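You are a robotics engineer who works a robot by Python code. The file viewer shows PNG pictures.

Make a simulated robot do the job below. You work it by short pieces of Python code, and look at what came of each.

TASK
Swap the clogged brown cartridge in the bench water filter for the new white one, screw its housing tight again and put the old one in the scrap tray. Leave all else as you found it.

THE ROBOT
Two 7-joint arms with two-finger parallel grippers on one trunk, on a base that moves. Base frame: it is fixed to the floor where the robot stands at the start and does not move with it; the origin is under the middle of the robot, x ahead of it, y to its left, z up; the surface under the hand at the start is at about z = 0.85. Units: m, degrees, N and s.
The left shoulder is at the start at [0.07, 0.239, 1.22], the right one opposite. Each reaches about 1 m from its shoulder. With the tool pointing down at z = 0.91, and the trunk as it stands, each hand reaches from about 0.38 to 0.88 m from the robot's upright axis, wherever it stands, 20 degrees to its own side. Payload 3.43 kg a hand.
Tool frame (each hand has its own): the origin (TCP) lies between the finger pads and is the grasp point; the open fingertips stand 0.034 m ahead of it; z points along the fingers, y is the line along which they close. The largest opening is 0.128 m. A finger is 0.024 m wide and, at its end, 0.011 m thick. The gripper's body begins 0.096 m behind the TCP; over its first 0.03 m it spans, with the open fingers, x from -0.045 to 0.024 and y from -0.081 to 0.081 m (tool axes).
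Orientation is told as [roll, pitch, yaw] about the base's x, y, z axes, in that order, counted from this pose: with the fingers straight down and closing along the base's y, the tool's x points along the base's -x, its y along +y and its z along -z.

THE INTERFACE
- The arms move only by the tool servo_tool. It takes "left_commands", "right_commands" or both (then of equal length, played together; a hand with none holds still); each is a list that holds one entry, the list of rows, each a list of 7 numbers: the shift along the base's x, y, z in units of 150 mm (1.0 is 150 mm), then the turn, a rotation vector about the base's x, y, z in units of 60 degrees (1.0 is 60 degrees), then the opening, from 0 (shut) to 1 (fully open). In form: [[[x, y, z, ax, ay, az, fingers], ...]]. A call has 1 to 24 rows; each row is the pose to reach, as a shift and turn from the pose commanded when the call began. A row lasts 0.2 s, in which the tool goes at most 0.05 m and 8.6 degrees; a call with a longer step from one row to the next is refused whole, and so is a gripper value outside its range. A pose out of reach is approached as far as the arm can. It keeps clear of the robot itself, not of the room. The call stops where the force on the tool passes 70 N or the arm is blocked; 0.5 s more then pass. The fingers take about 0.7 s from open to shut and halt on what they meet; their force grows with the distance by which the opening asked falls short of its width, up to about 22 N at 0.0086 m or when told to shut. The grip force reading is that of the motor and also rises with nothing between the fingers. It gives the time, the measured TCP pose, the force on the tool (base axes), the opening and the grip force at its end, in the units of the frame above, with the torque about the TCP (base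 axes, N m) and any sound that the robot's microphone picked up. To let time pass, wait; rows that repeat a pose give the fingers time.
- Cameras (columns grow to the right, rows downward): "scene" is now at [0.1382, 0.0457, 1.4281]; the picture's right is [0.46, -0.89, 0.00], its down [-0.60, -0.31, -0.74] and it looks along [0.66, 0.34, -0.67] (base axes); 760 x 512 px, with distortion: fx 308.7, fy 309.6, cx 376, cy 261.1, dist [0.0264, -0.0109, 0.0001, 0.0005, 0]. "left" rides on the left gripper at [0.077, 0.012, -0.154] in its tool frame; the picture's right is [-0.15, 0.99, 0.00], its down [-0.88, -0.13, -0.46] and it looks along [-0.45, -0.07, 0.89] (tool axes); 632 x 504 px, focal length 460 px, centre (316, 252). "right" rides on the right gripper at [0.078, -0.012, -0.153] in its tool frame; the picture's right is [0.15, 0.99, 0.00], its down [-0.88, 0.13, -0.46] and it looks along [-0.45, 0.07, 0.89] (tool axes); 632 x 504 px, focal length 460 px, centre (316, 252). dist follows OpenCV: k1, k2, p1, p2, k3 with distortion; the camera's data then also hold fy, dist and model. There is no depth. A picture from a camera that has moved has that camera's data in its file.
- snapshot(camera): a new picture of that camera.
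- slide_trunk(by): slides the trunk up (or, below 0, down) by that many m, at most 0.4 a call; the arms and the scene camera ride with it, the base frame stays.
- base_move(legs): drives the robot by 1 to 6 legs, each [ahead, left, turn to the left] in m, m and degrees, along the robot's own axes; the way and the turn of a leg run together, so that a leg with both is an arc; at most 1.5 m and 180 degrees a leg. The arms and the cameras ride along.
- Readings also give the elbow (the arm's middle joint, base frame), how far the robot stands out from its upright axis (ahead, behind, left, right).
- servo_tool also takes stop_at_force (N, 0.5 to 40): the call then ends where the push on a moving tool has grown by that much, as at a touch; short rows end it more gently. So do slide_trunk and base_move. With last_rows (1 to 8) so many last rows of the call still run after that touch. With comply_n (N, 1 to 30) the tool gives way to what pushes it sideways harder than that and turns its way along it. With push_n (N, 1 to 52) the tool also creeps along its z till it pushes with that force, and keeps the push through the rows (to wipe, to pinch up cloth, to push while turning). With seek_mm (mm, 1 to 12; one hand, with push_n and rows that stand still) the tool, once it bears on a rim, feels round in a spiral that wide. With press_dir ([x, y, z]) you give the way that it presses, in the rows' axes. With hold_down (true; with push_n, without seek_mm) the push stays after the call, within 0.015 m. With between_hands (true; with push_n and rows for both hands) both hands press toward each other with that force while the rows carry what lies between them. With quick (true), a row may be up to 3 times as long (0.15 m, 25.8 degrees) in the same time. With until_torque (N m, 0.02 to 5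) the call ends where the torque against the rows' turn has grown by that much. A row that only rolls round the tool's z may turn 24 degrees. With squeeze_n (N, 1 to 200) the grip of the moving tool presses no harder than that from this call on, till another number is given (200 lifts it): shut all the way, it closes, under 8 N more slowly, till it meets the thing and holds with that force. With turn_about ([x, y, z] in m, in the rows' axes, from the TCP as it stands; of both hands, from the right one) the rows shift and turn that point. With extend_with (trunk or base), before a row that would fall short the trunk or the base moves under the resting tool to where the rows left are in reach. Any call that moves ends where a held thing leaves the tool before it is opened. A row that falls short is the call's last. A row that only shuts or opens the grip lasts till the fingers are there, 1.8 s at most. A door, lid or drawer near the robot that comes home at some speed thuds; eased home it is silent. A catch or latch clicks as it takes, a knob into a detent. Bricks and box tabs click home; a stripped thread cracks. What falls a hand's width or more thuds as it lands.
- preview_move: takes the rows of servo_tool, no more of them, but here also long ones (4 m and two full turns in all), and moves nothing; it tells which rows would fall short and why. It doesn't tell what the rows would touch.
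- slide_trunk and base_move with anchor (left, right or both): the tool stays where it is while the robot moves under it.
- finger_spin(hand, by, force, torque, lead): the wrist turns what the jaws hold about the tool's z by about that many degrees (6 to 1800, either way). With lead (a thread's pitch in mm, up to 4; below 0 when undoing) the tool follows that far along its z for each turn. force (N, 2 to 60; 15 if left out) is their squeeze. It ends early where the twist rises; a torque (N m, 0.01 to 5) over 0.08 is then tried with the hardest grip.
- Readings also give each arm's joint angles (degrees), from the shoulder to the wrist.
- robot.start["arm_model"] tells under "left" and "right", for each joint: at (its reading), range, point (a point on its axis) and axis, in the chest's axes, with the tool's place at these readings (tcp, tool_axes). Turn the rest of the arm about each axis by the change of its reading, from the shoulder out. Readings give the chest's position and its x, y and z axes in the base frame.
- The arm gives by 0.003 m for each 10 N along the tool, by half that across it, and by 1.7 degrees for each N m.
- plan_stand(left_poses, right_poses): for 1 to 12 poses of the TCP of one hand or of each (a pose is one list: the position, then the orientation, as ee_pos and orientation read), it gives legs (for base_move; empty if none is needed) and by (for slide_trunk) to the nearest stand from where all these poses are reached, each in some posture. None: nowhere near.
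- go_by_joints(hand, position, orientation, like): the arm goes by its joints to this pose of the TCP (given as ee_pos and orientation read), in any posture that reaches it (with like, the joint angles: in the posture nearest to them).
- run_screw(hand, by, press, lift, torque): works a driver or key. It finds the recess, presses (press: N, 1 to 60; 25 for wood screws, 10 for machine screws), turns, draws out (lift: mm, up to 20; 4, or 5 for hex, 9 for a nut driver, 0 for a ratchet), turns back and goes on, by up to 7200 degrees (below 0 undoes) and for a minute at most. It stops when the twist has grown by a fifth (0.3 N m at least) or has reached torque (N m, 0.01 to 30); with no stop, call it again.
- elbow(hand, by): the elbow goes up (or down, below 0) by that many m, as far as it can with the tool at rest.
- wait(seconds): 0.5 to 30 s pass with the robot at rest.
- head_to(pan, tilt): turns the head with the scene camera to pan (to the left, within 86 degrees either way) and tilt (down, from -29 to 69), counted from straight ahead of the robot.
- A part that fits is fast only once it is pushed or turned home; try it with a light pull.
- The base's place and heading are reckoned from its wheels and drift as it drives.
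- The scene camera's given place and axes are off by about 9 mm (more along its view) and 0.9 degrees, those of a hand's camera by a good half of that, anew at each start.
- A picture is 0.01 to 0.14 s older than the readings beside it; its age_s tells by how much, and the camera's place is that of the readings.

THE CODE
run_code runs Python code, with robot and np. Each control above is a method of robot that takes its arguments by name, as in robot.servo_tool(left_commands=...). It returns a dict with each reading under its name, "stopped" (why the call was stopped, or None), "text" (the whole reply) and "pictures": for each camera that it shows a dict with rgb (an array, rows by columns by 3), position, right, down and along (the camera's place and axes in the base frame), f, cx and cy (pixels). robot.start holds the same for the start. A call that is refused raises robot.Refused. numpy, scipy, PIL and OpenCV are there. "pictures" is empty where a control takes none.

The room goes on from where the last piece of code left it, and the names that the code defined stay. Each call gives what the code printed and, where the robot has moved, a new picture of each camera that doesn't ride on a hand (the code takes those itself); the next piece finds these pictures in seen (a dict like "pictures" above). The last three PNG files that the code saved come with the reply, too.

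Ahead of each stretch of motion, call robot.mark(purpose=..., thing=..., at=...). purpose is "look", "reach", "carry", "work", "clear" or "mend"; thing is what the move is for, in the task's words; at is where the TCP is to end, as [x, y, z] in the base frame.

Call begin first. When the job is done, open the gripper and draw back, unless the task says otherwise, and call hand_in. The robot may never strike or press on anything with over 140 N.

Request:
begin()

```text
The code runs in /workdir/runs/start0.
clock: 0.0
left_ee_pos: [0.4751, 0.5803, 1.1075]
left_orientation: [-0.1, 0.0, 0.1]
left_contact_force: [-0.1, 0.9, 0.0]
left_torque: [0.0, -0.01, -0.01]
left_gripper_width: 0.1281
left_grip_force: 0.2
left_joint angles: [-15.2, 108.6, 17.1, 101.6, 107.7, -87.3, 16.5]
left_elbow: [0.1374, 0.6418, 1.3561]
right_ee_pos: [0.6199, 0.0673, 1.1781]
right_orientation: [-0.1, 0.0, 0.0]
right_contact_force: [0.1, 0.8, -0.4]
right_torque: [-0.03, -0.01, 0.03]
right_gripper_width: 0.1282
right_grip_force: 0.0
right_joint angles: [99.9, 2.9, -72.9, 73.5, -85.3, 109.4, -107.1]
right_elbow: [0.4914, -0.2303, 1.3028]
trunk travel left (down, up): [-0.7, 0.24]
robot x, y, heading: [0.0012, -0.0004, -0.1]
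stands out: [0.67, 0.299, 0.723, 0.307]
chest position: [0.0056, 0.0027, 1.2194]
chest axes: [[1.0, 0.0, -0.0037], [0.0, 1.0, -0.0023], [0.0037, 0.0023, 1.0]]
head pan, tilt: [27.1, 42.0]
at 0 s; pictures: scene
```

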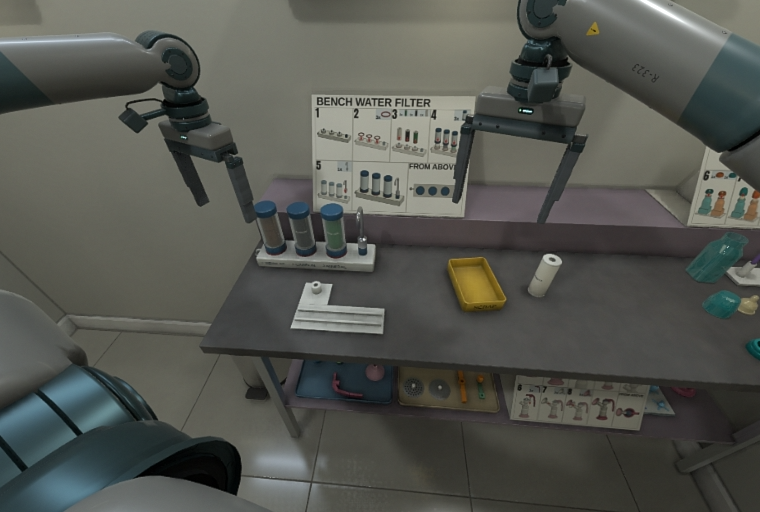

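```python
from PIL import Image
import cv2
print(robot.start.keys())
print(robot.start['arm_model'])
S=robot.snapshot(camera='scene')['pictures']['scene']
print({k:v for k,v in S.items() if k!='rgb'})
def crop(p,box,s,name):
    im=Image.fromarray(p['rgb']).crop(box); im=im.resize((int(im.width*s),int(im.height*s)),Image.LANCZOS); im.save(name)
crop(S,(240,80,500,350),4,'a.png')
L=robot.snapshot(camera='left')['pictures']['left']
R=robot.snapshot(camera='right')['pictures']['right']
Image.fromarray(L['rgb']).save('l.png');Image.fromarray(R['rgb']).save('r.png')
print({k:v for k,v in L.items() if k!='rgb'})
print({k:v for k,v in R.items() if k!='rgb'})
```

```text
dict_keys(['stopped', 'text', 'clock', 'left_ee_pos', 'left_orientation', 'left_contact_force', 'left_torque', 'left_gripper_width', 'left_grip_force', 'left_joint angles', 'left_elbow', 'right_ee_pos', 'right_orientation', 'right_contact_force', 'right_torque', 'right_gripper_width', 'right_grip_force', 'right_joint angles', 'right_elbow', 'trunk travel left (down, up)', 'robot x, y, heading', 'stands out', 'chest position', 'chest axes', 'head pan, tilt', 'pictures', 'arm_model'])
{'left': {'at': [-15.18, 108.65, 17.05, 101.61, 107.69, -87.3, 16.49], 'range': [[-66.0, 170.0], [-23.0, 147.0], [-147.0, 147.0], [2.0, 144.0], [-164.0, 164.0], [-115.0, 115.0], [-172.0, 172.0]], 'point': [[0.0654, 0.1604, 0.001], [0.0654, 0.2366, 0.0012], [0.0761, 0.3583, 0.0411], [0.1333, 0.6391, 0.1351], [0.2457, 0.6383, 0.1407], [0.4651, 0.5737, 0.1312], [0.4655, 0.5739, 0.0762]], 'axis': [[0.0, -1.0, -0.0023], [0.9661, 0.0006, -0.2583], [-0.0826, -0.9468, -0.3111], [0.0493, 0.3079, -0.9501], [-0.9584, 0.2825, 0.0418], [-0.283, -0.9591, -0.0058], [-0.0067, -0.0041, 1.0]], 'slides': [False, False, False, False, False, False, False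], 'tcp': [0.4667, 0.5746, -0.1048], 'tool_axes': [[-1.0, -0.0009, -0.0067], [-0.001, 1.0, 0.0041], [0.0067, 0.0041, -1.0]]}, 'right': {'at': [99.88, 2.87, -72.94, 73.5, -85.3, 109.36, -107.06], 'range': [[-66.0, 170.0], [-23.0, 147.0], [-147.0, 147.0], [2.0, 144.0], [-164.0, 164.0], [-115.0, 115.0], [-172.0, 172.0]], 'point': [[0.0655, -0.1661, 0.0002], [0.0655, -0.2423, 0.0], [0.1918, -0.2488, 0.0225], [0.4866, -0.2328, 0.0848], [0.547, -0.1462, 0.1237], [0.61, 0.0599, 0.2008], [0.6103, 0.0601, 0.1458]], 'axis': [[0.0, -1.0, -0.0023], [0.1753, 0.0023, -0.9845], [0.9833, -0.0505, 0.1749], [-0.182, -0.2952, 0.9379], [0.2751, 0.9005, 0.3368], [-0.9558, 0.2941, -0.0056], [0.007, 0.0038, -1.0]], 'slides': [False, False, False, False, False, False, False], 'tcp': [0.6116, 0.0608, -0.0351], 'tool_axes': [[-1.0, 0.0007, -0.007], [0.0007, 1.0, 0.0038], [0.007, 0.0038, -1.0]]}}
{'position': array([0.1382, 0.0457, 1.4281]), 'right': array([ 4.551e-01, -8.904e-01,  4.000e-04]), 'down': array([-0.5982, -0.3061, -0.7406]), 'along': array([ 0.6595,  0.3368, -0.672 ]), 'f': 308.7, 'cx': 376.0, 'cy': 261.1, 'fy': 309.6, 'dist': array([ 0.0264, -0.0109,  0.0001,  0.0005,  0.    ]), 'model': 'radial', 'age_s': 0.018}
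{'position': array([0.398 , 0.5912, 1.2616]), 'right': array([ 1.436e-01,  9.897e-01, -4.000e-04]), 'down': array([ 0.8811, -0.1277,  0.4553]), 'along': array([ 0.4505, -0.0657, -0.8903]), 'f': 460.0, 'cx': 316.0, 'cy': 252.0, 'age_s': 0.037}
{'position': array([0.5423, 0.0561, 1.3313]), 'right': array([-1.459e-01,  9.893e-01, -8.000e-04]), 'down': array([0.8804, 0.1303, 0.456 ]), 'along': array([ 0.4512,  0.0658, -0.89  ]), 'f': 460.0, 'cx': 316.0, 'cy': 252.0, 'age_s': 0.037}
at 0 s; pictures: a.png, l.png, r.png
```

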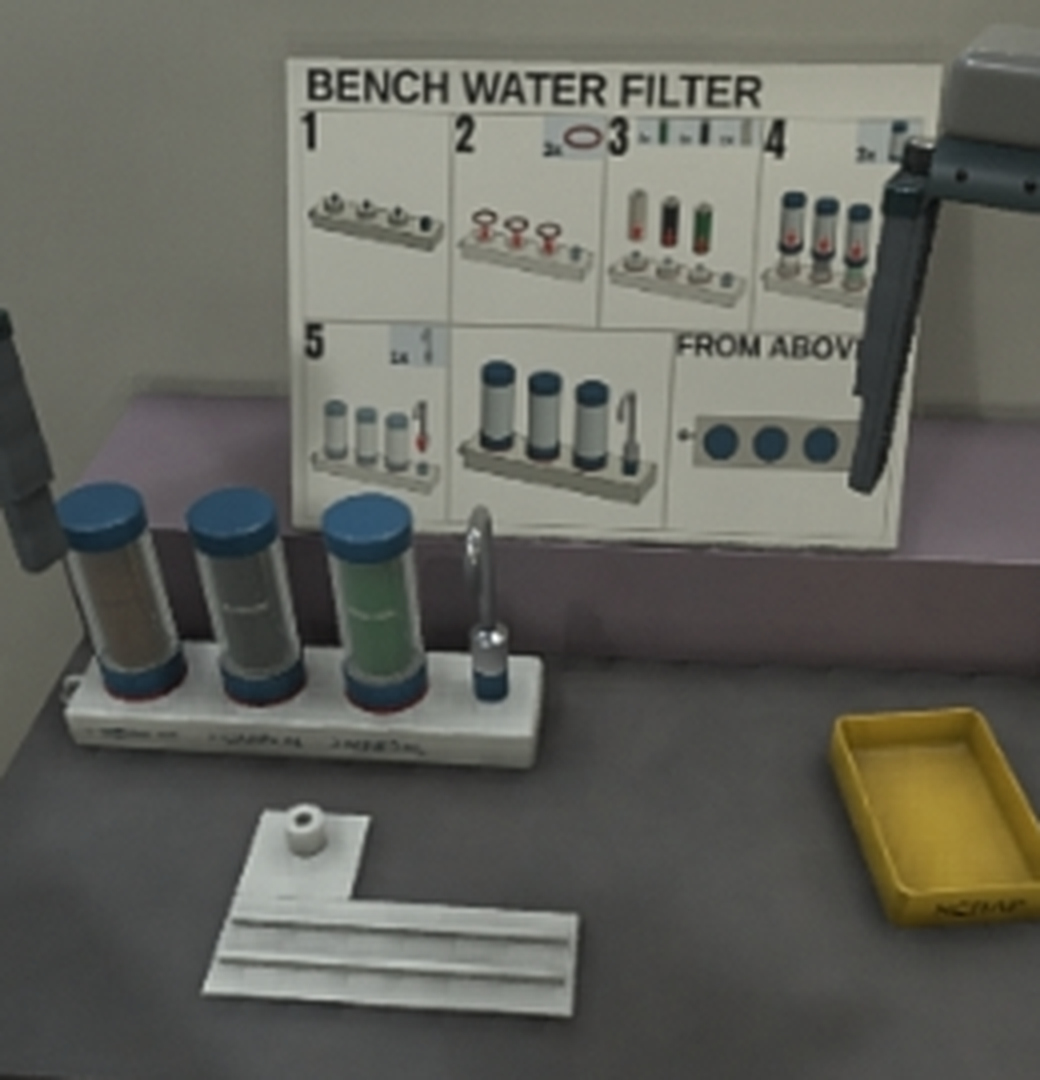

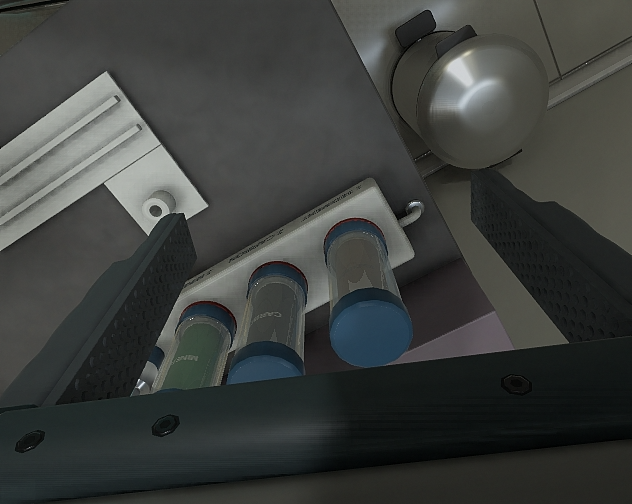

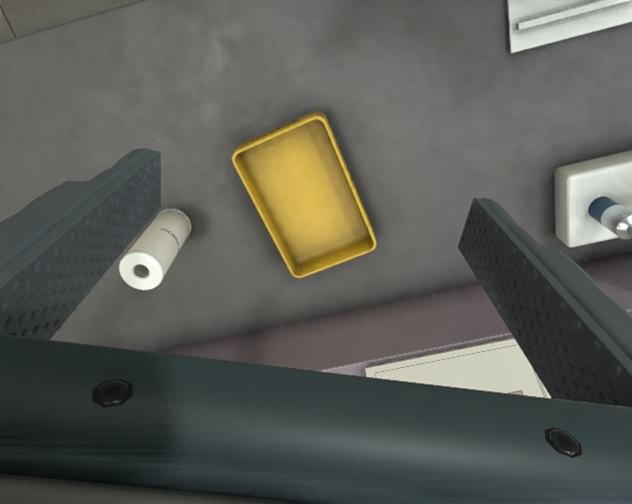

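```python
def ray(p,u,v):
    if 'dist' in p:
        K=np.array([[p['f'],0,p['cx']],[0,p.get('fy',p['f']),p['cy']],[0,0,1]])
        x,y=cv2.undistortPoints(np.array([[[u,v]]],float),K,np.array(p['dist']))[0,0]
    else:
        x,y=(u-p['cx'])/p['f'],(v-p['cy'])/p['f']
    d=np.array(p['along'])+x*np.array(p['right'])+y*np.array(p['down'])
    return np.array(p['position']),d/np.linalg.norm(d)
def atz(p,u,v,z):
    o,d=ray(p,u,v); return o+d*(z-o[2])/d[2]
def tri(*obs):
    A=np.zeros((3,3));b=np.zeros(3)
    rs=[ray(*o) for o in obs]
    for o,d in rs:
        M=np.eye(3)-np.outer(d,d);A+=M;b+=M@o
    X=np.linalg.solve(A,b)
    return X,[float(np.linalg.norm(np.cross(X-o,d))) for o,d in rs]
def proj(p,X):
    X=np.atleast_2d(X)-np.array(p['position'])
    c=np.stack([X@p['right'],X@p['down'],X@p['along']],1)
    K=np.array([[p['f'],0,p['cx']],[0,p.get('fy',p['f']),p['cy']],[0,0,1]])
    return cv2.projectPoints(c,np.zeros(3),np.zeros(3),K,np.array(p.get('dist',np.zeros(5)),float))[0][:,0]
def gcrop(p,box,s,name,step=10,pts=None,gain=1.0):
    from PIL import ImageDraw
    a=np.clip(p['rgb'].astype(float)*gain,0,255).astype(np.uint8)
    im=Image.fromarray(a).crop(box); im=im.resize((int(im.width*s),int(im.height*s)),Image.BICUBIC)
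    d=ImageDraw.Draw(im)
    if step:
        for x in range((box[0]//step+1)*step,box[2],step):
            X=(x+.5-box[0])*s; d.line([X,0,X,8],fill='yellow'); d.text((X-8,10),str(x),fill='yellow')
        for y in range((box[1]//step+1)*step,box[3],step):
            Y=(y+.5-box[1])*s; d.line([0,Y,8,Y],fill='yellow'); d.text((10,Y-5),str(y),fill='yellow')
    if pts is not None:
        for u,v in pts:
            X=(u+.5-box[0])*s;Y=(v+.5-box[1])*s; d.ellipse([X-1.5,Y-1.5,X+1.5,Y+1.5],fill='red')
    im.save(name)
S0,L0,R0=S,L,R
gcrop(L,(130,160,450,410),3.5,'a.png',20,gain=1.6)
gcrop(S,(245,190,395,345),7,'b.png',gain=1.3)
gcrop(R,(100,90,400,310),3.5,'c.png',20)
```

```text
at 0 s; pictures: a.png, b.png, c.png
```

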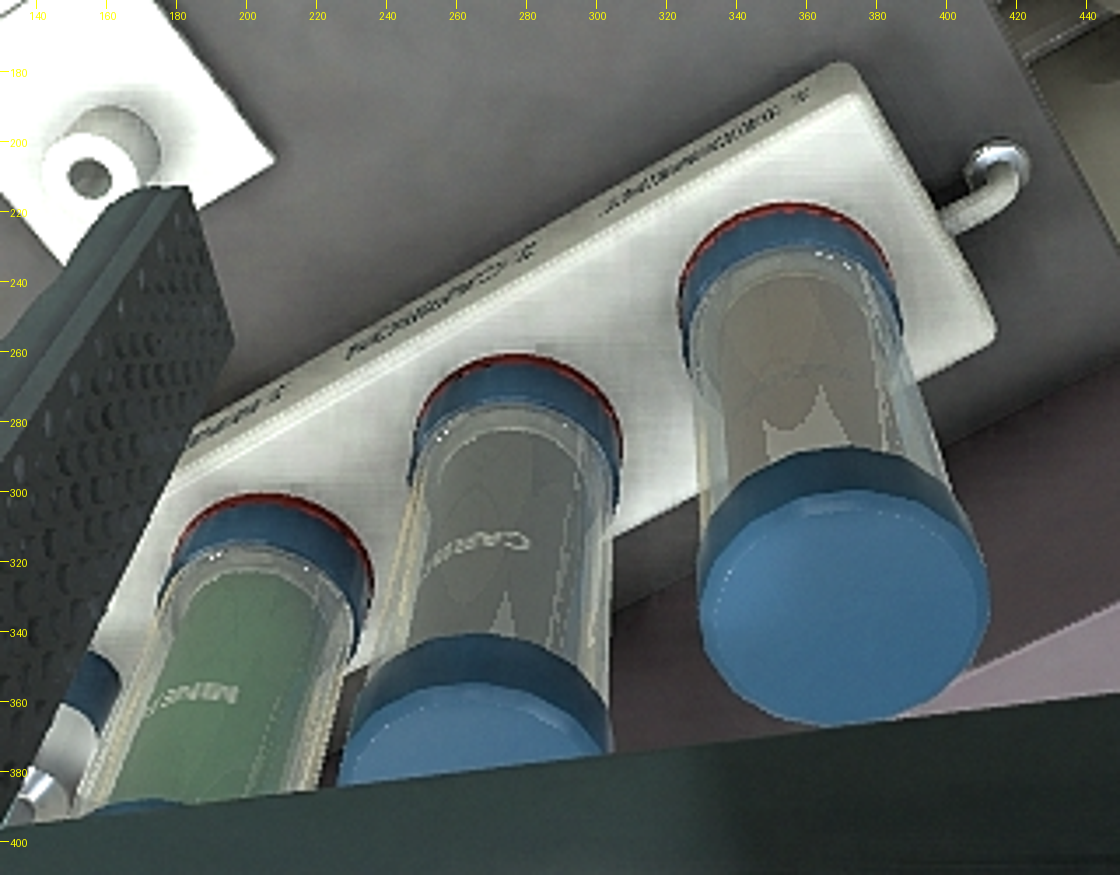

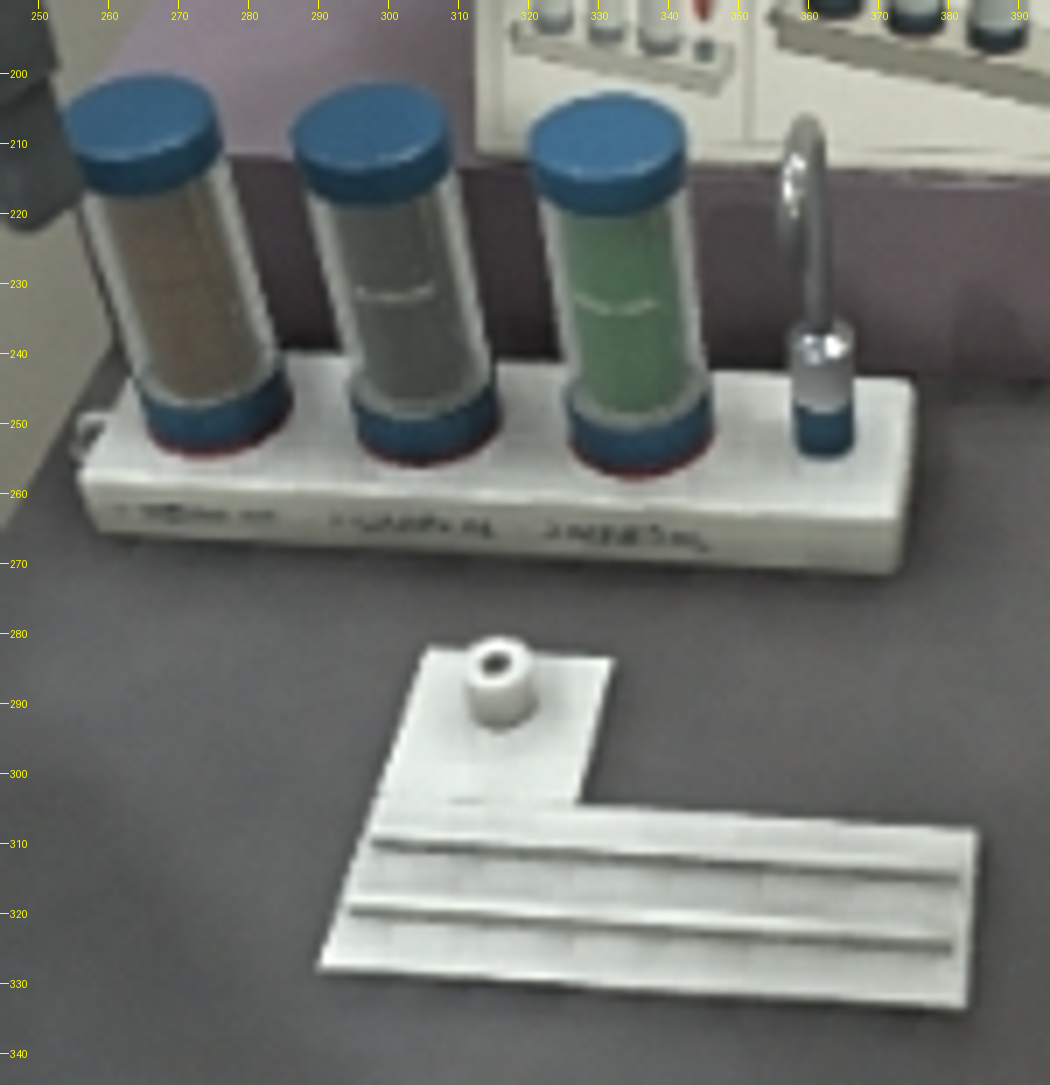

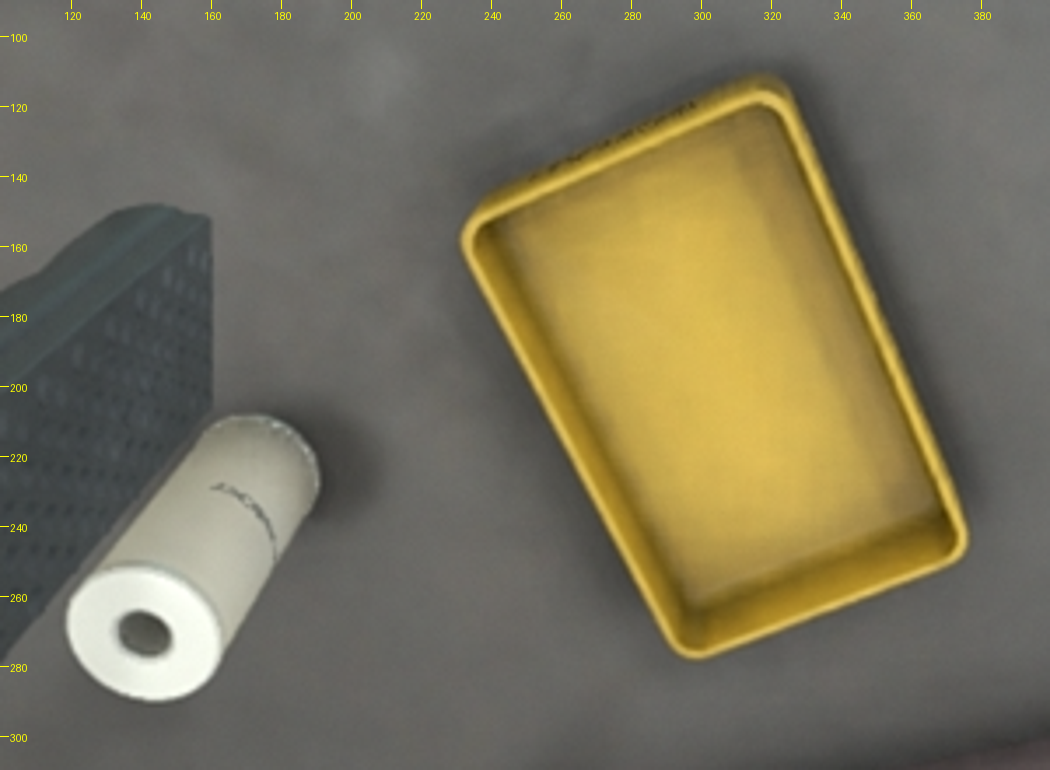

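```python
np.set_printoptions(precision=4,suppress=True)
gcrop(S,(435,240,580,325),7,'a.png',gain=1.2)
gcrop(S,(305,90,480,225),6,'b.png',step=0,gain=1.2)
print('cap1',tri((S,264.6,206.3),(L,370.5,333)))
print('peg',tri((S,315.3,284.2),(L,155,210.5)))
print('plate corner',tri((S,305.5,282),(L,208,205)))
print('plate corner2',tri((S,290,327.7),(L,107,71)))
print('base corner top',tri((S,256.5,257),(L,373,185)))
print('plate corner R', tri((S,384,308),(R,511,53)))
print('new top',tri((S,551.5,259),(R,141,270.5)))
```

```text
cap1 (array([0.6019, 0.5995, 1.0042]), [0.004908839881099897, 0.004908839881099764])
peg (array([0.5368, 0.4209, 0.87  ]), [0.003953312736771834, 0.003953312736771995])
plate corner (array([0.5471, 0.4632, 0.8477]), [0.004692590392021759, 0.0046925903920219305])
plate corner2 (array([0.4168, 0.4091, 0.8475]), [0.004219947344209445, 0.0042199473442094335])
base corner top (array([0.5428, 0.6196, 0.8732]), [0.006785397813008262, 0.006785397813008111])
plate corner R (array([0.5458, 0.234 , 0.8781]), [0.0007094866425602158, 0.0007094866425602524])
new top (array([ 0.7623, -0.0665,  0.9766]), [0.0016256958932384844, 0.0016256958932383985])
at 0 s; pictures: a.png, b.png
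```

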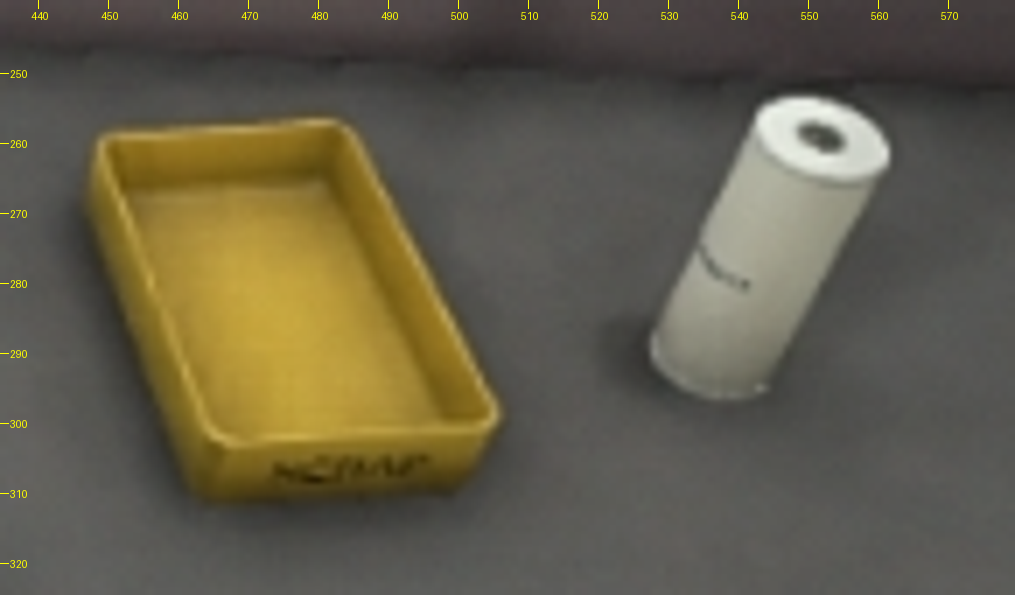

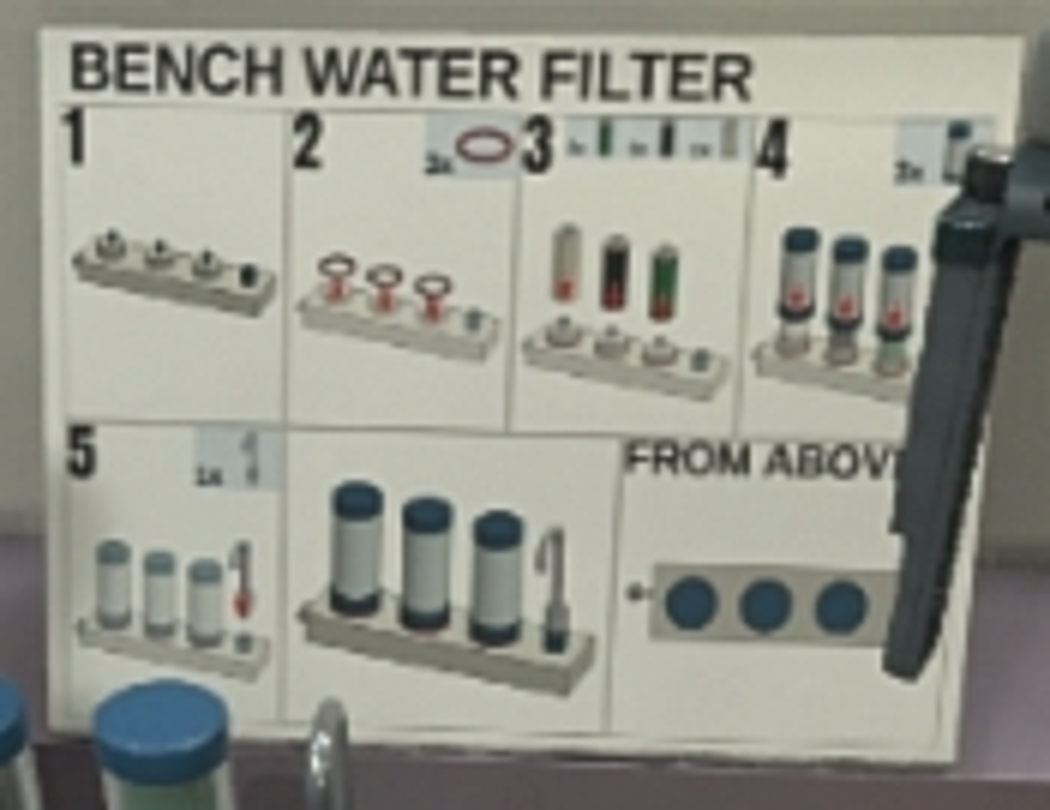

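```python
for uv in [(201,345),(400,360),(755,383),(380,247),(690,255)]:
    print(uv,atz(S,*uv,0.85))
print('leg foot',atz(S,296,436,0),atz(S,683,470,0))
for nm,uv in [('c1',(264.6,206.3)),('c2',(297.2,207.6)),('c3',(331.2,209.6))]:
    print(nm,atz(S,*uv,1.004))
print('L c1',atz(L,370.5,333,1.004))
for a,b in [((465,303),(322,114)),((505,299),(232,156)),((483,257),(296,278)),((449,259),(376,246))]:
    print('tray',tri((S,*a),(R,*b)), atz(S,*a,0.88), atz(R,*b,0.88))
print('new bottom',atz(S,537,290,0.85),atz(R,173,225,0.85))
for z in (0.95,0.96,0.97): print(z,atz(S,551.5,259,z),atz(R,141,270.5,z))
gcrop(S,(180,320,560,460),3,'a.png',step=20,gain=1.8)
gcrop(L,(360,0,632,300),3.5,'b.png',step=20,gain=1.8)
```

```text
(201, 345) [0.2992 0.5469 0.85  ]
(400, 360) [0.4593 0.1542 0.85  ]
(755, 383) [ 0.7277 -0.4715  0.85  ]
(380, 247) [0.7655 0.3529 0.85  ]
(690, 255) [ 1.129  -0.4362  0.85  ]
leg foot [ 0.4106  0.5638 -0.    ] [ 1.0069 -0.8588  0.    ]
c1 [0.6092 0.6026 1.004 ]
c2 [0.642  0.5259 1.004 ]
c3 [0.6735 0.4449 1.004 ]
L c1 [0.596  0.6004 1.004 ]
tray (array([0.6192, 0.0725, 0.9049]), [1.4897482606702282e-05, 1.4897482606686568e-05]) [0.6421 0.0738 0.88  ] [0.6237 0.0735 0.88  ]
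tray (array([ 0.6688, -0.0038,  0.9073]), [0.0012356406414474213, 0.0012356406414474007]) [ 0.6962 -0.0051  0.88  ] [ 0.677 -0.009  0.88 ]
tray (array([0.7951, 0.0717, 0.9007]), [0.0005506845771953647, 0.0005506845771953333]) [0.8208 0.0733 0.88  ] [0.8072 0.0718 0.88  ]
tray (array([0.7418, 0.1471, 0.9061]), [0.0006448393422149578, 0.0006448393422149286]) [0.7719 0.1515 0.88  ] [0.7542 0.1534 0.88  ]
new bottom [ 0.7938 -0.0734  0.85  ] [ 0.7759 -0.0749  0.85  ]
0.95 [ 0.798  -0.0714  0.95  ] [ 0.7795 -0.0775  0.95  ]
0.96 [ 0.7842 -0.0689  0.96  ] [ 0.7733 -0.074   0.96  ]
0.97 [ 0.7704 -0.0665  0.97  ] [ 0.7671 -0.0705  0.97  ]
at 0 s; pictures: a.png, b.png
```

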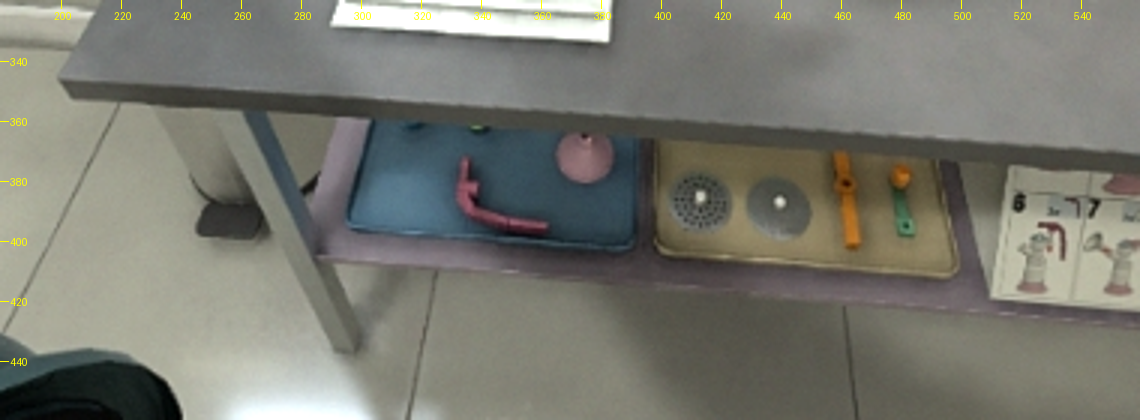

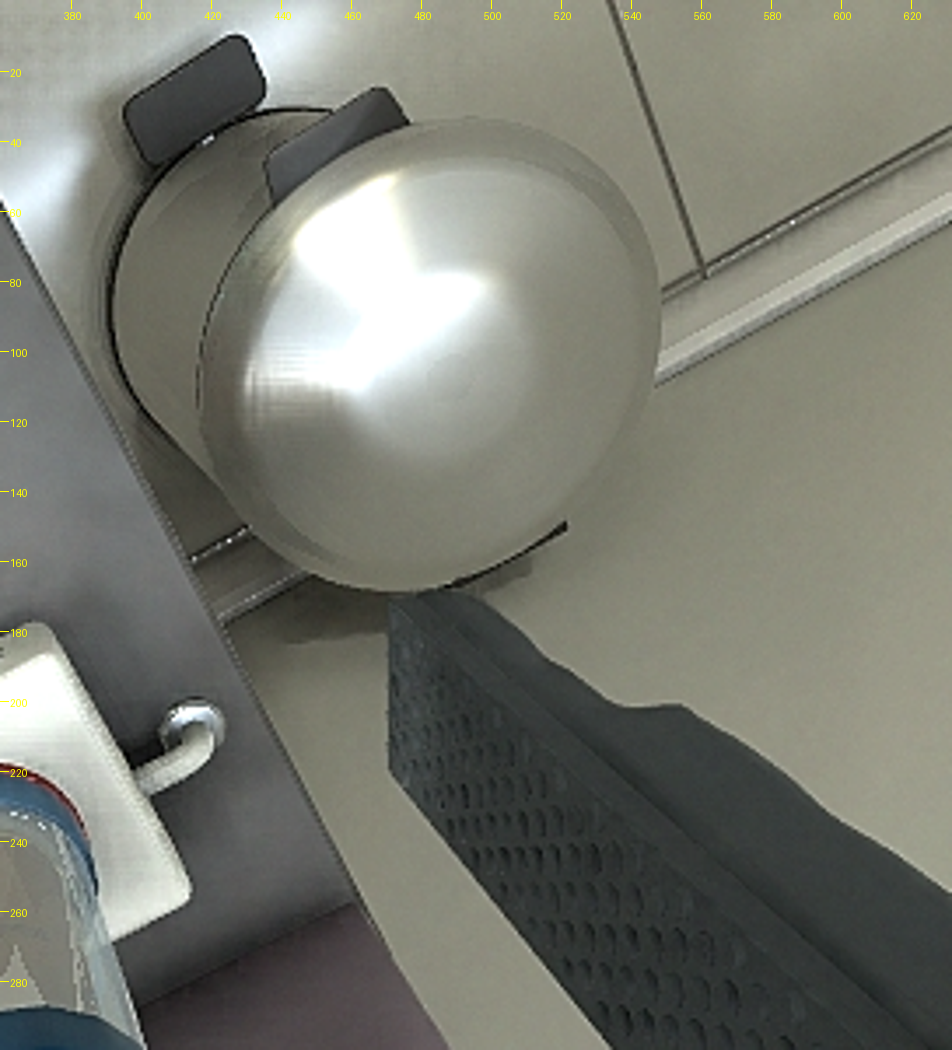

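```python
from scipy.spatial.transform import Rotation as Rot
from scipy.optimize import least_squares
th=np.radians(22.8); n=np.array([np.cos(th),np.sin(th),0]); t=np.array([-np.sin(th),np.cos(th),0])
def nt(X): return np.array([X@n,X@t,X[2]])
print('corner',nt(atz(S,72,332,0)),'left wall',nt(atz(S,20,335,0)),'back',nt(atz(S,200,336,0)))
print('riser foot',nt(atz(S,380,244,.85)),nt(atz(S,690,255,.85)))
for z in (0.92,0.94,0.96): print('sheet',z,nt(atz(S,313,211,z)),nt(atz(S,464,217,z)),'riser edge',nt(atz(S,500,221,z)),'back',nt(atz(S,500,185,z)))
o,d=ray(S,311,95)
for nn in (0.88,0.92,0.96,1.0): print(nt(o+d*(nn-o@n)/(d@n)))
print('bin',nt(atz(L,415,27,0.03)), nt(atz(S,255,394,0.03)))
gcrop(S,(0,0,760,512),2,'a.png',step=40,gain=1.3)
def P(x,y,z,yaw): return [x,y,z,0,0,yaw]
Lp=[P(.6,.6,.995,-112),P(.6,.6,.995,-22),P(.6,.6,1.15,-67)]
Rp=[P(.6,.6,.97,113),P(.6,.6,1.13,113),P(.77,-.07,.95,60),P(.72,.07,.93,60)]
r=robot.plan_stand(left_poses=Lp,right_poses=Rp); print(r)
```

```text
corner [1.0211 1.7101 0.    ] left wall [0.9822 1.9742 0.    ] back [1.0449 1.0086 0.    ]
riser foot [0.8564 0.0296 0.85  ] [ 0.8718 -0.8396  0.85  ]
sheet 0.92 [0.91   0.2335 0.92  ] [ 0.9116 -0.2099  0.92  ] riser edge [ 0.8986 -0.3087  0.92  ] back [ 1.11   -0.3541  0.92  ]
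sheet 0.94 [0.8799 0.2239 0.94  ] [ 0.8814 -0.2021  0.94  ] riser edge [ 0.8689 -0.297   0.94  ] back [ 1.072  -0.3406  0.94  ]
sheet 0.96 [0.8498 0.2142 0.96  ] [ 0.8512 -0.1943  0.96  ] riser edge [ 0.8392 -0.2853  0.96  ] back [ 1.034  -0.3271  0.96  ]
[0.88   0.1862 1.2392]
[0.92   0.197  1.2289]
[0.96   0.2077 1.2187]
[1.     0.2185 1.2084]
bin [0.7374 0.5831 0.03  ] [0.7452 0.5854 0.03  ]
{'stopped': None, 'text': 'legs: [[0.15, 0.3, 0.0], [0.0, 0.0, 15.0]]\nby: 0.0', 'legs': [[0.15, 0.3, 0.0], [0.0, 0.0, 15.0]], 'by': 0.0, 'pictures': {}}
at 0 s; pictures: scene, a.png
```

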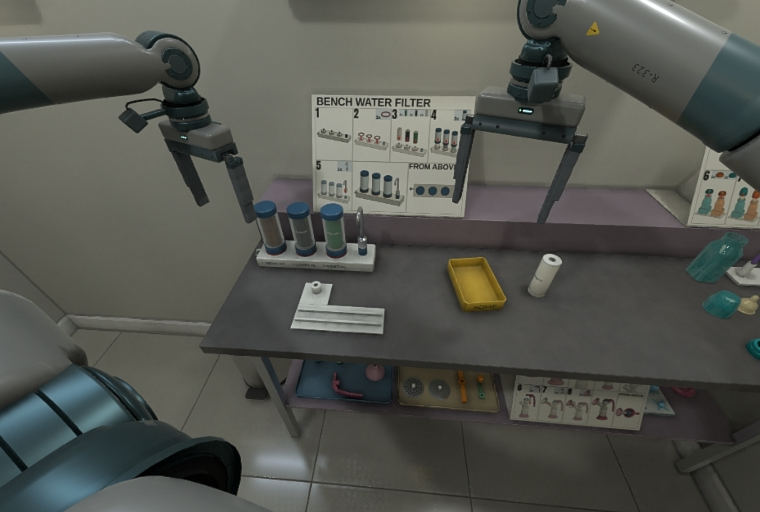

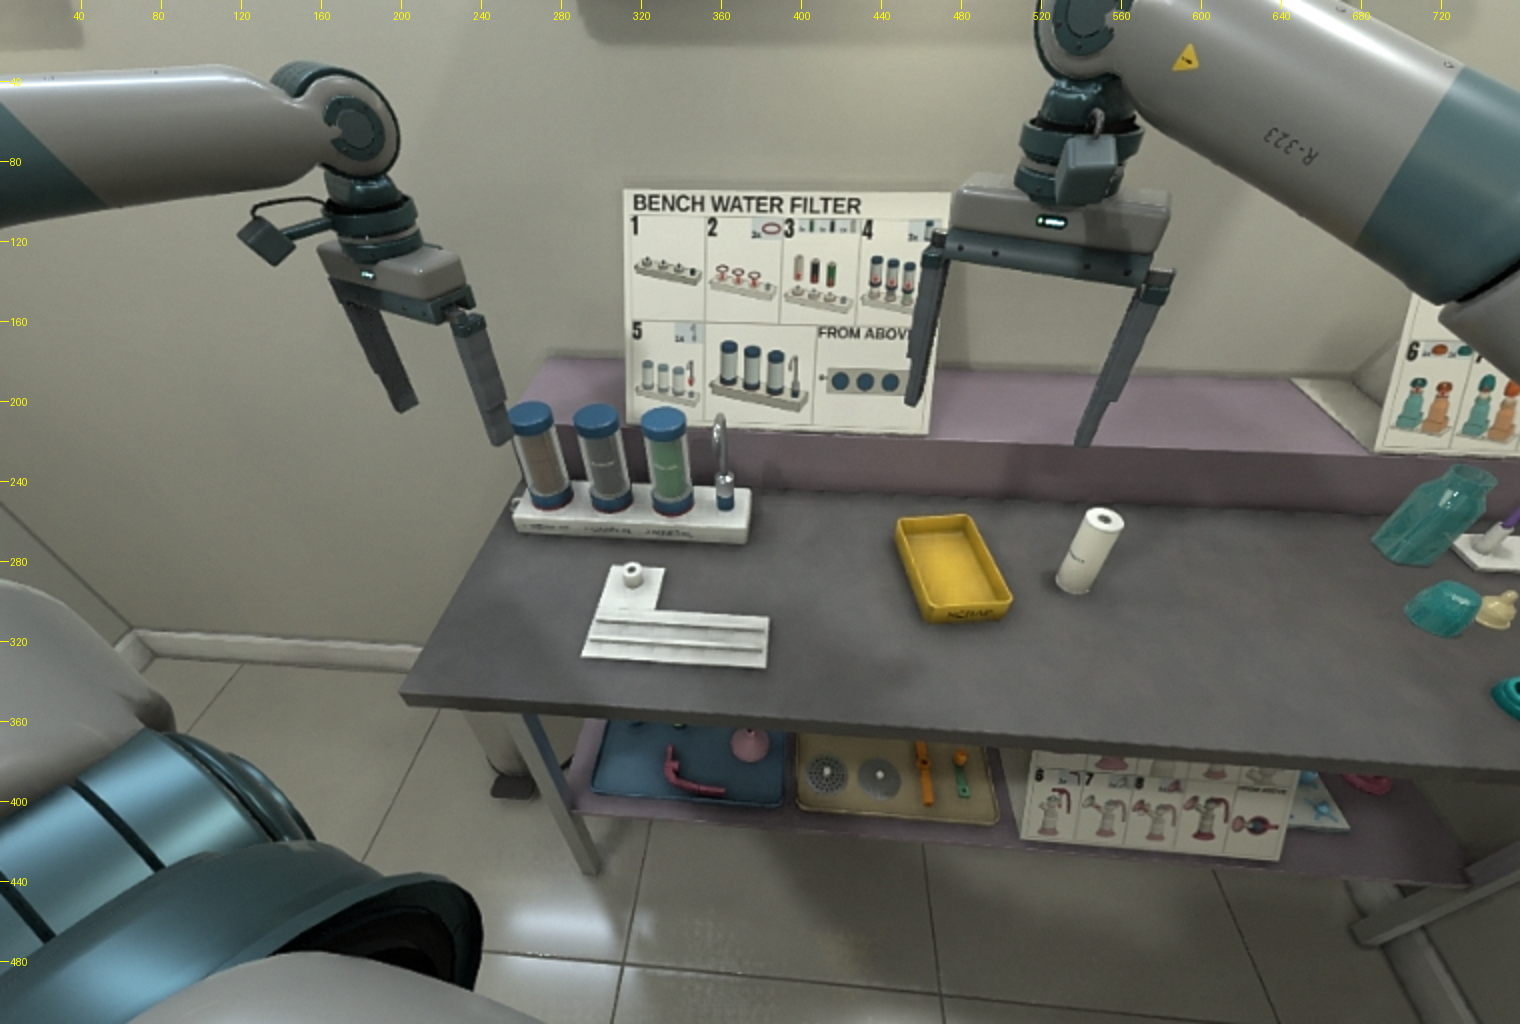

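```python
def show(r,keys=None):
    print(r['text'])
robot.mark(purpose='reach',thing='housing of the brown cartridge',at=[0.60,0.60,1.0])
r=robot.base_move(legs=[[0.069,0.27,22.8]]); show(r)
r=robot.head_to(pan=-12,tilt=42); 
S1=robot.snapshot(camera='scene')['pictures']['scene']
R1=robot.snapshot(camera='right')['pictures']['right']
Image.fromarray(R1['rgb']).save('r.png')
st=r
```

```text
clock: 2.5
left_ee_pos: [0.2317, 0.989, 1.1083]
left_orientation: [-0.2, 0.1, 22.6]
left_contact_force: [-0.2, 0.3, -0.1]
left_torque: [-0.02, 0.01, 0.0]
left_gripper_width: 0.1281
left_grip_force: 0.2
left_joint angles: [-15.3, 108.6, 17.0, 101.5, 107.8, -87.3, 16.4]
left_elbow: [-0.1025, 0.9187, 1.3521]
right_ee_pos: [0.5614, 0.57, 1.1794]
right_orientation: [-0.2, 0.2, 22.3]
right_contact_force: [-0.3, -0.2, -0.6]
right_torque: [-0.03, 0.01, 0.02]
right_gripper_width: 0.1282
right_grip_force: 0.0
right_joint angles: [99.9, 2.7, -73.0, 73.4, -85.3, 109.4, -107.1]
right_elbow: [0.5551, 0.2495, 1.3012]
trunk travel left (down, up): [-0.7, 0.24]
robot x, y, heading: [0.0126, 0.2712, 22.7]
stands out: [0.67, 0.299, 0.724, 0.305]
chest position: [0.0173, 0.2765, 1.2195]
chest axes: [[0.9244, 0.3814, -0.0038], [-0.3814, 0.9244, -0.0036], [0.0022, 0.0048, 1.0]]
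head pan, tilt: [27.1, 42.0]
at 4 s; pictures: scene, r.png
```

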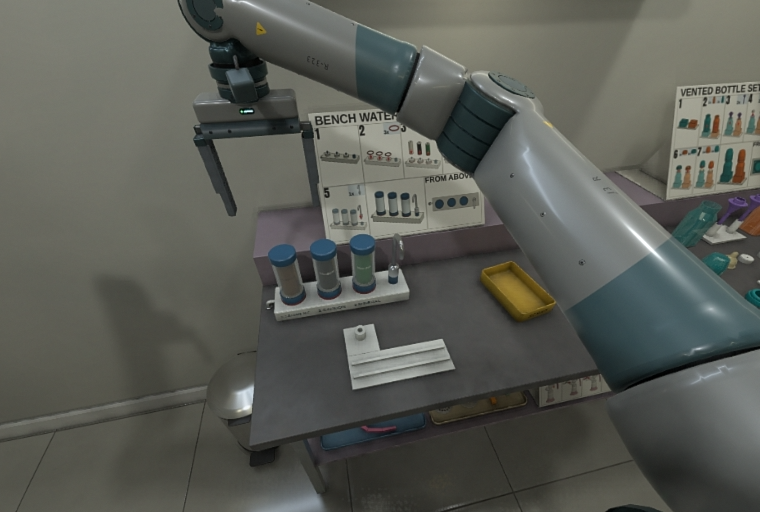

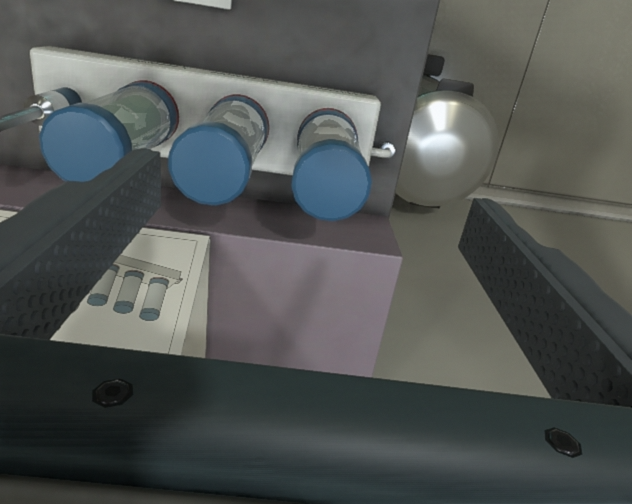

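```python
gcrop(R1,(150,80,410,240),4.5,'a.png',step=20,gain=1.5)
gcrop(S1,(255,225,425,345),7,'b.png',gain=1.4)
gcrop(S1,(180,100,340,230),7,'c.png',gain=1.6)
print({k:v for k,v in S1.items() if k!='rgb'});print({k:v for k,v in R1.items() if k!='rgb'})
print(st['text'])
```

```text
{'position': array([0.1561, 0.3121, 1.4282]), 'right': array([ 0.1828, -0.9831,  0.003 ]), 'down': array([-0.6594, -0.1249, -0.7414]), 'along': array([ 0.7293,  0.1335, -0.6711]), 'f': 308.7, 'cx': 376.0, 'cy': 261.1, 'fy': 309.6, 'dist': array([ 0.0264, -0.0109,  0.0001,  0.0005,  0.    ]), 'model': 'radial', 'age_s': 0.031}
{'position': array([0.4955, 0.5284, 1.3327]), 'right': array([-0.5112,  0.8594, -0.0008]), 'down': array([0.7655, 0.4556, 0.4543]), 'along': array([ 0.3908,  0.2316, -0.8908]), 'f': 460.0, 'cx': 316.0, 'cy': 252.0, 'age_s': 0.017}
clock: 3.9
left_ee_pos: [0.2322, 0.9888, 1.1074]
left_orientation: [0.0, 0.1, 22.5]
left_contact_force: [-0.8, 0.0, 0.1]
left_torque: [0.02, 0.01, 0.04]
left_gripper_width: 0.1281
left_grip_force: 0.0
left_joint angles: [-15.3, 108.6, 17.0, 101.5, 107.7, -87.3, 16.3]
left_elbow: [-0.1025, 0.9187, 1.3521]
right_ee_pos: [0.562, 0.5673, 1.1794]
right_orientation: [-0.1, 0.2, 22.2]
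right_contact_force: [-0.6, -0.6, -0.4]
right_torque: [-0.04, 0.0, 0.02]
right_gripper_width: 0.1282
right_grip_force: 0.1
right_joint angles: [99.9, 2.8, -73.0, 73.4, -85.3, 109.4, -107.0]
right_elbow: [0.555, 0.2452, 1.3027]
trunk travel left (down, up): [-0.7, 0.24]
robot x, y, heading: [0.0127, 0.2711, 22.7]
stands out: [0.67, 0.299, 0.722, 0.307]
chest position: [0.0173, 0.2762, 1.2196]
chest axes: [[0.9246, 0.3808, -0.0037], [-0.3808, 0.9246, -0.0023], [0.0026, 0.0036, 1.0]]
head pan, tilt: [-11.9, 42.0]
at 4 s; pictures: a.png, b.png, c.png
```

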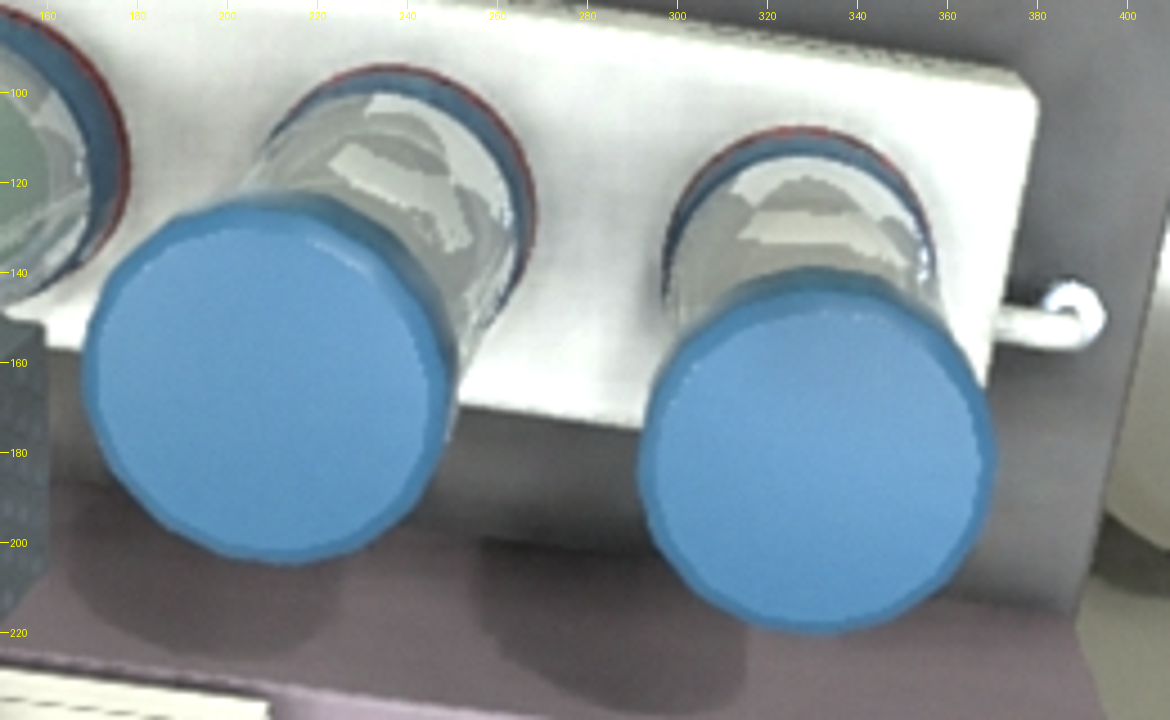

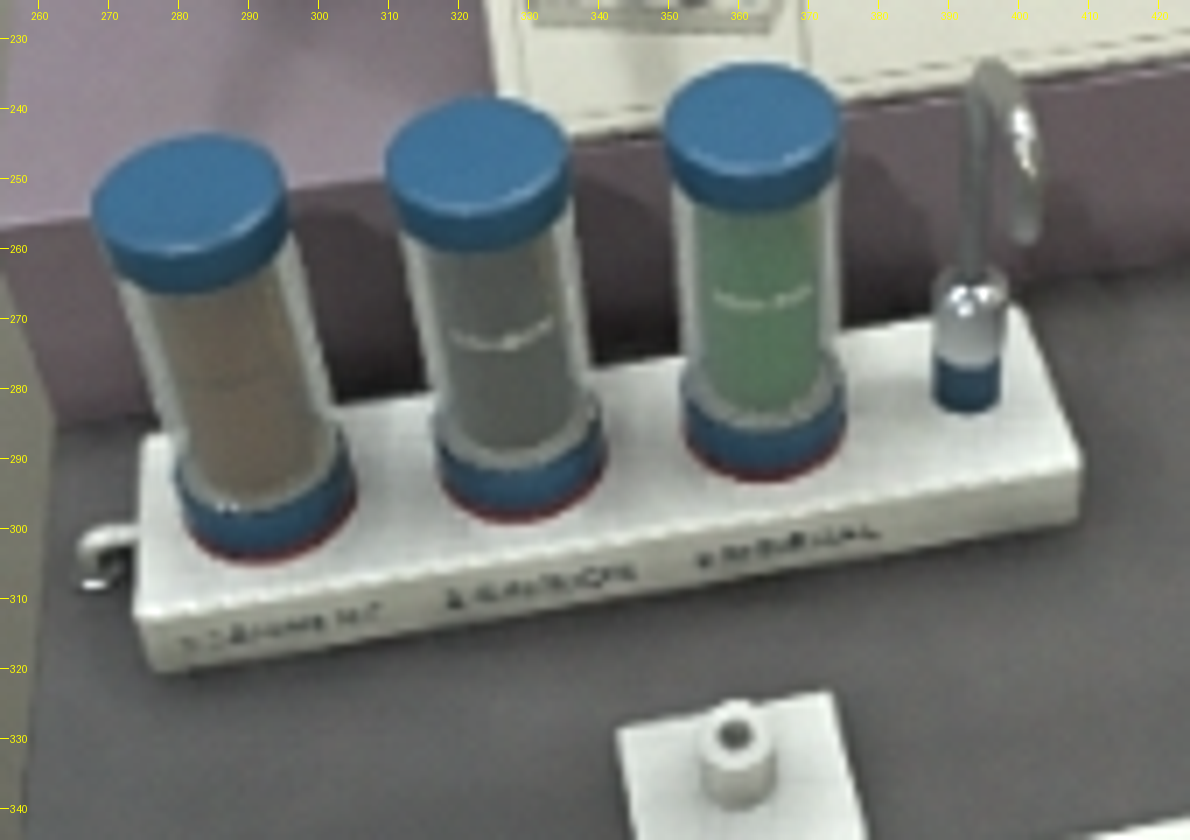

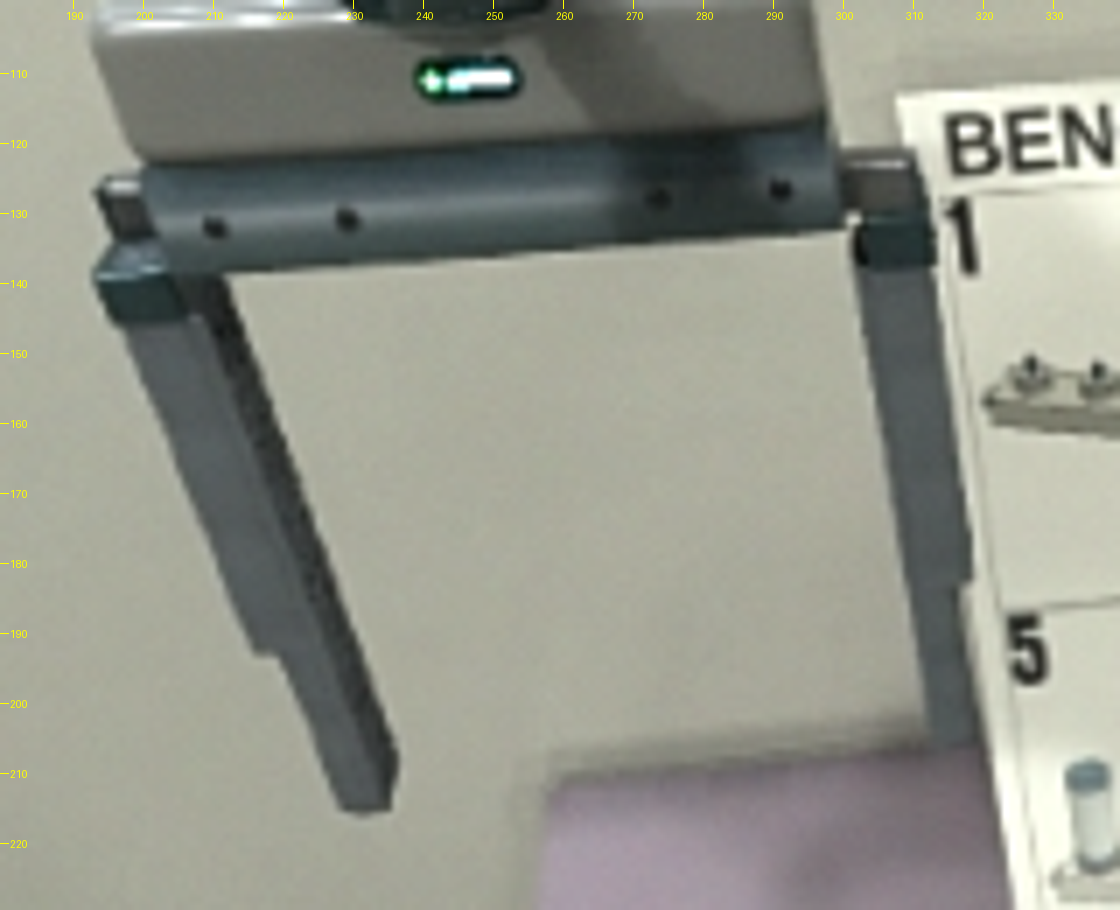

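```python
R_0=np.diag([-1.,1,-1])
def Rtool(ori): return Rot.from_euler('xyz',ori,degrees=True).as_matrix()@R_0
def toolpts(r,h,P): return np.array(r[h+'_ee_pos'])+np.array(P)@Rtool(r[h+'_orientation']).T
tips=[[sx*.012,sy*.064,.034] for sy in(-1,1) for sx in (1,-1)]
pr=proj(R1,toolpts(st,'right',tips)); print(pr)
pl=proj(L0,toolpts(robot.start,'left',tips)); print(pl)
print(proj(S1,toolpts(st,'right',tips)))
print(proj(S0,toolpts(robot.start,'right',tips)),proj(S0,toolpts(robot.start,'left',tips)))
def side(ims,name):
    ims=[Image.open(i) for i in ims]; W=sum(i.width for i in ims);H=max(i.height for i in ims)
    o=Image.new('RGB',(W,H));x=0
    for i in ims:o.paste(i,(x,0));x+=i.width
    o.save(name)
gcrop(R0,(110,130,190,240),7,'/tmp/1.png',pts=pr,gain=1.5);gcrop(R0,(440,170,520,280),7,'/tmp/2.png',pts=pr,gain=1.5);side(['/tmp/1.png','/tmp/2.png'],'a.png')
gcrop(L0,(140,180,220,290),7,'/tmp/1.png',pts=pl,gain=2);gcrop(L0,(445,140,525,250),7,'/tmp/2.png',pts=pl,gain=2);side(['/tmp/1.png','/tmp/2.png'],'b.png')
```

```text
[[167.546  166.7964]
 [167.4062 219.2149]
 [464.0713 209.1667]
 [448.7196 257.2442]]
[[168.2668 209.6702]
 [183.3332 257.5921]
 [463.2149 168.2544]
 [463.2792 220.3198]]
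[[309.2905 207.1704]
 [308.6541 199.8472]
 [228.9137 215.6081]
 [230.9596 207.7069]]
[[536.811  224.091 ]
 [538.5474 216.3319]
 [456.3899 204.379 ]
 [460.29   197.8295]] [[238.3933 222.4634]
 [247.3049 216.3273]
 [192.836  206.3568]
 [202.3039 200.9883]]
at 4 s; pictures: 1.png, 2.png, b.png
```

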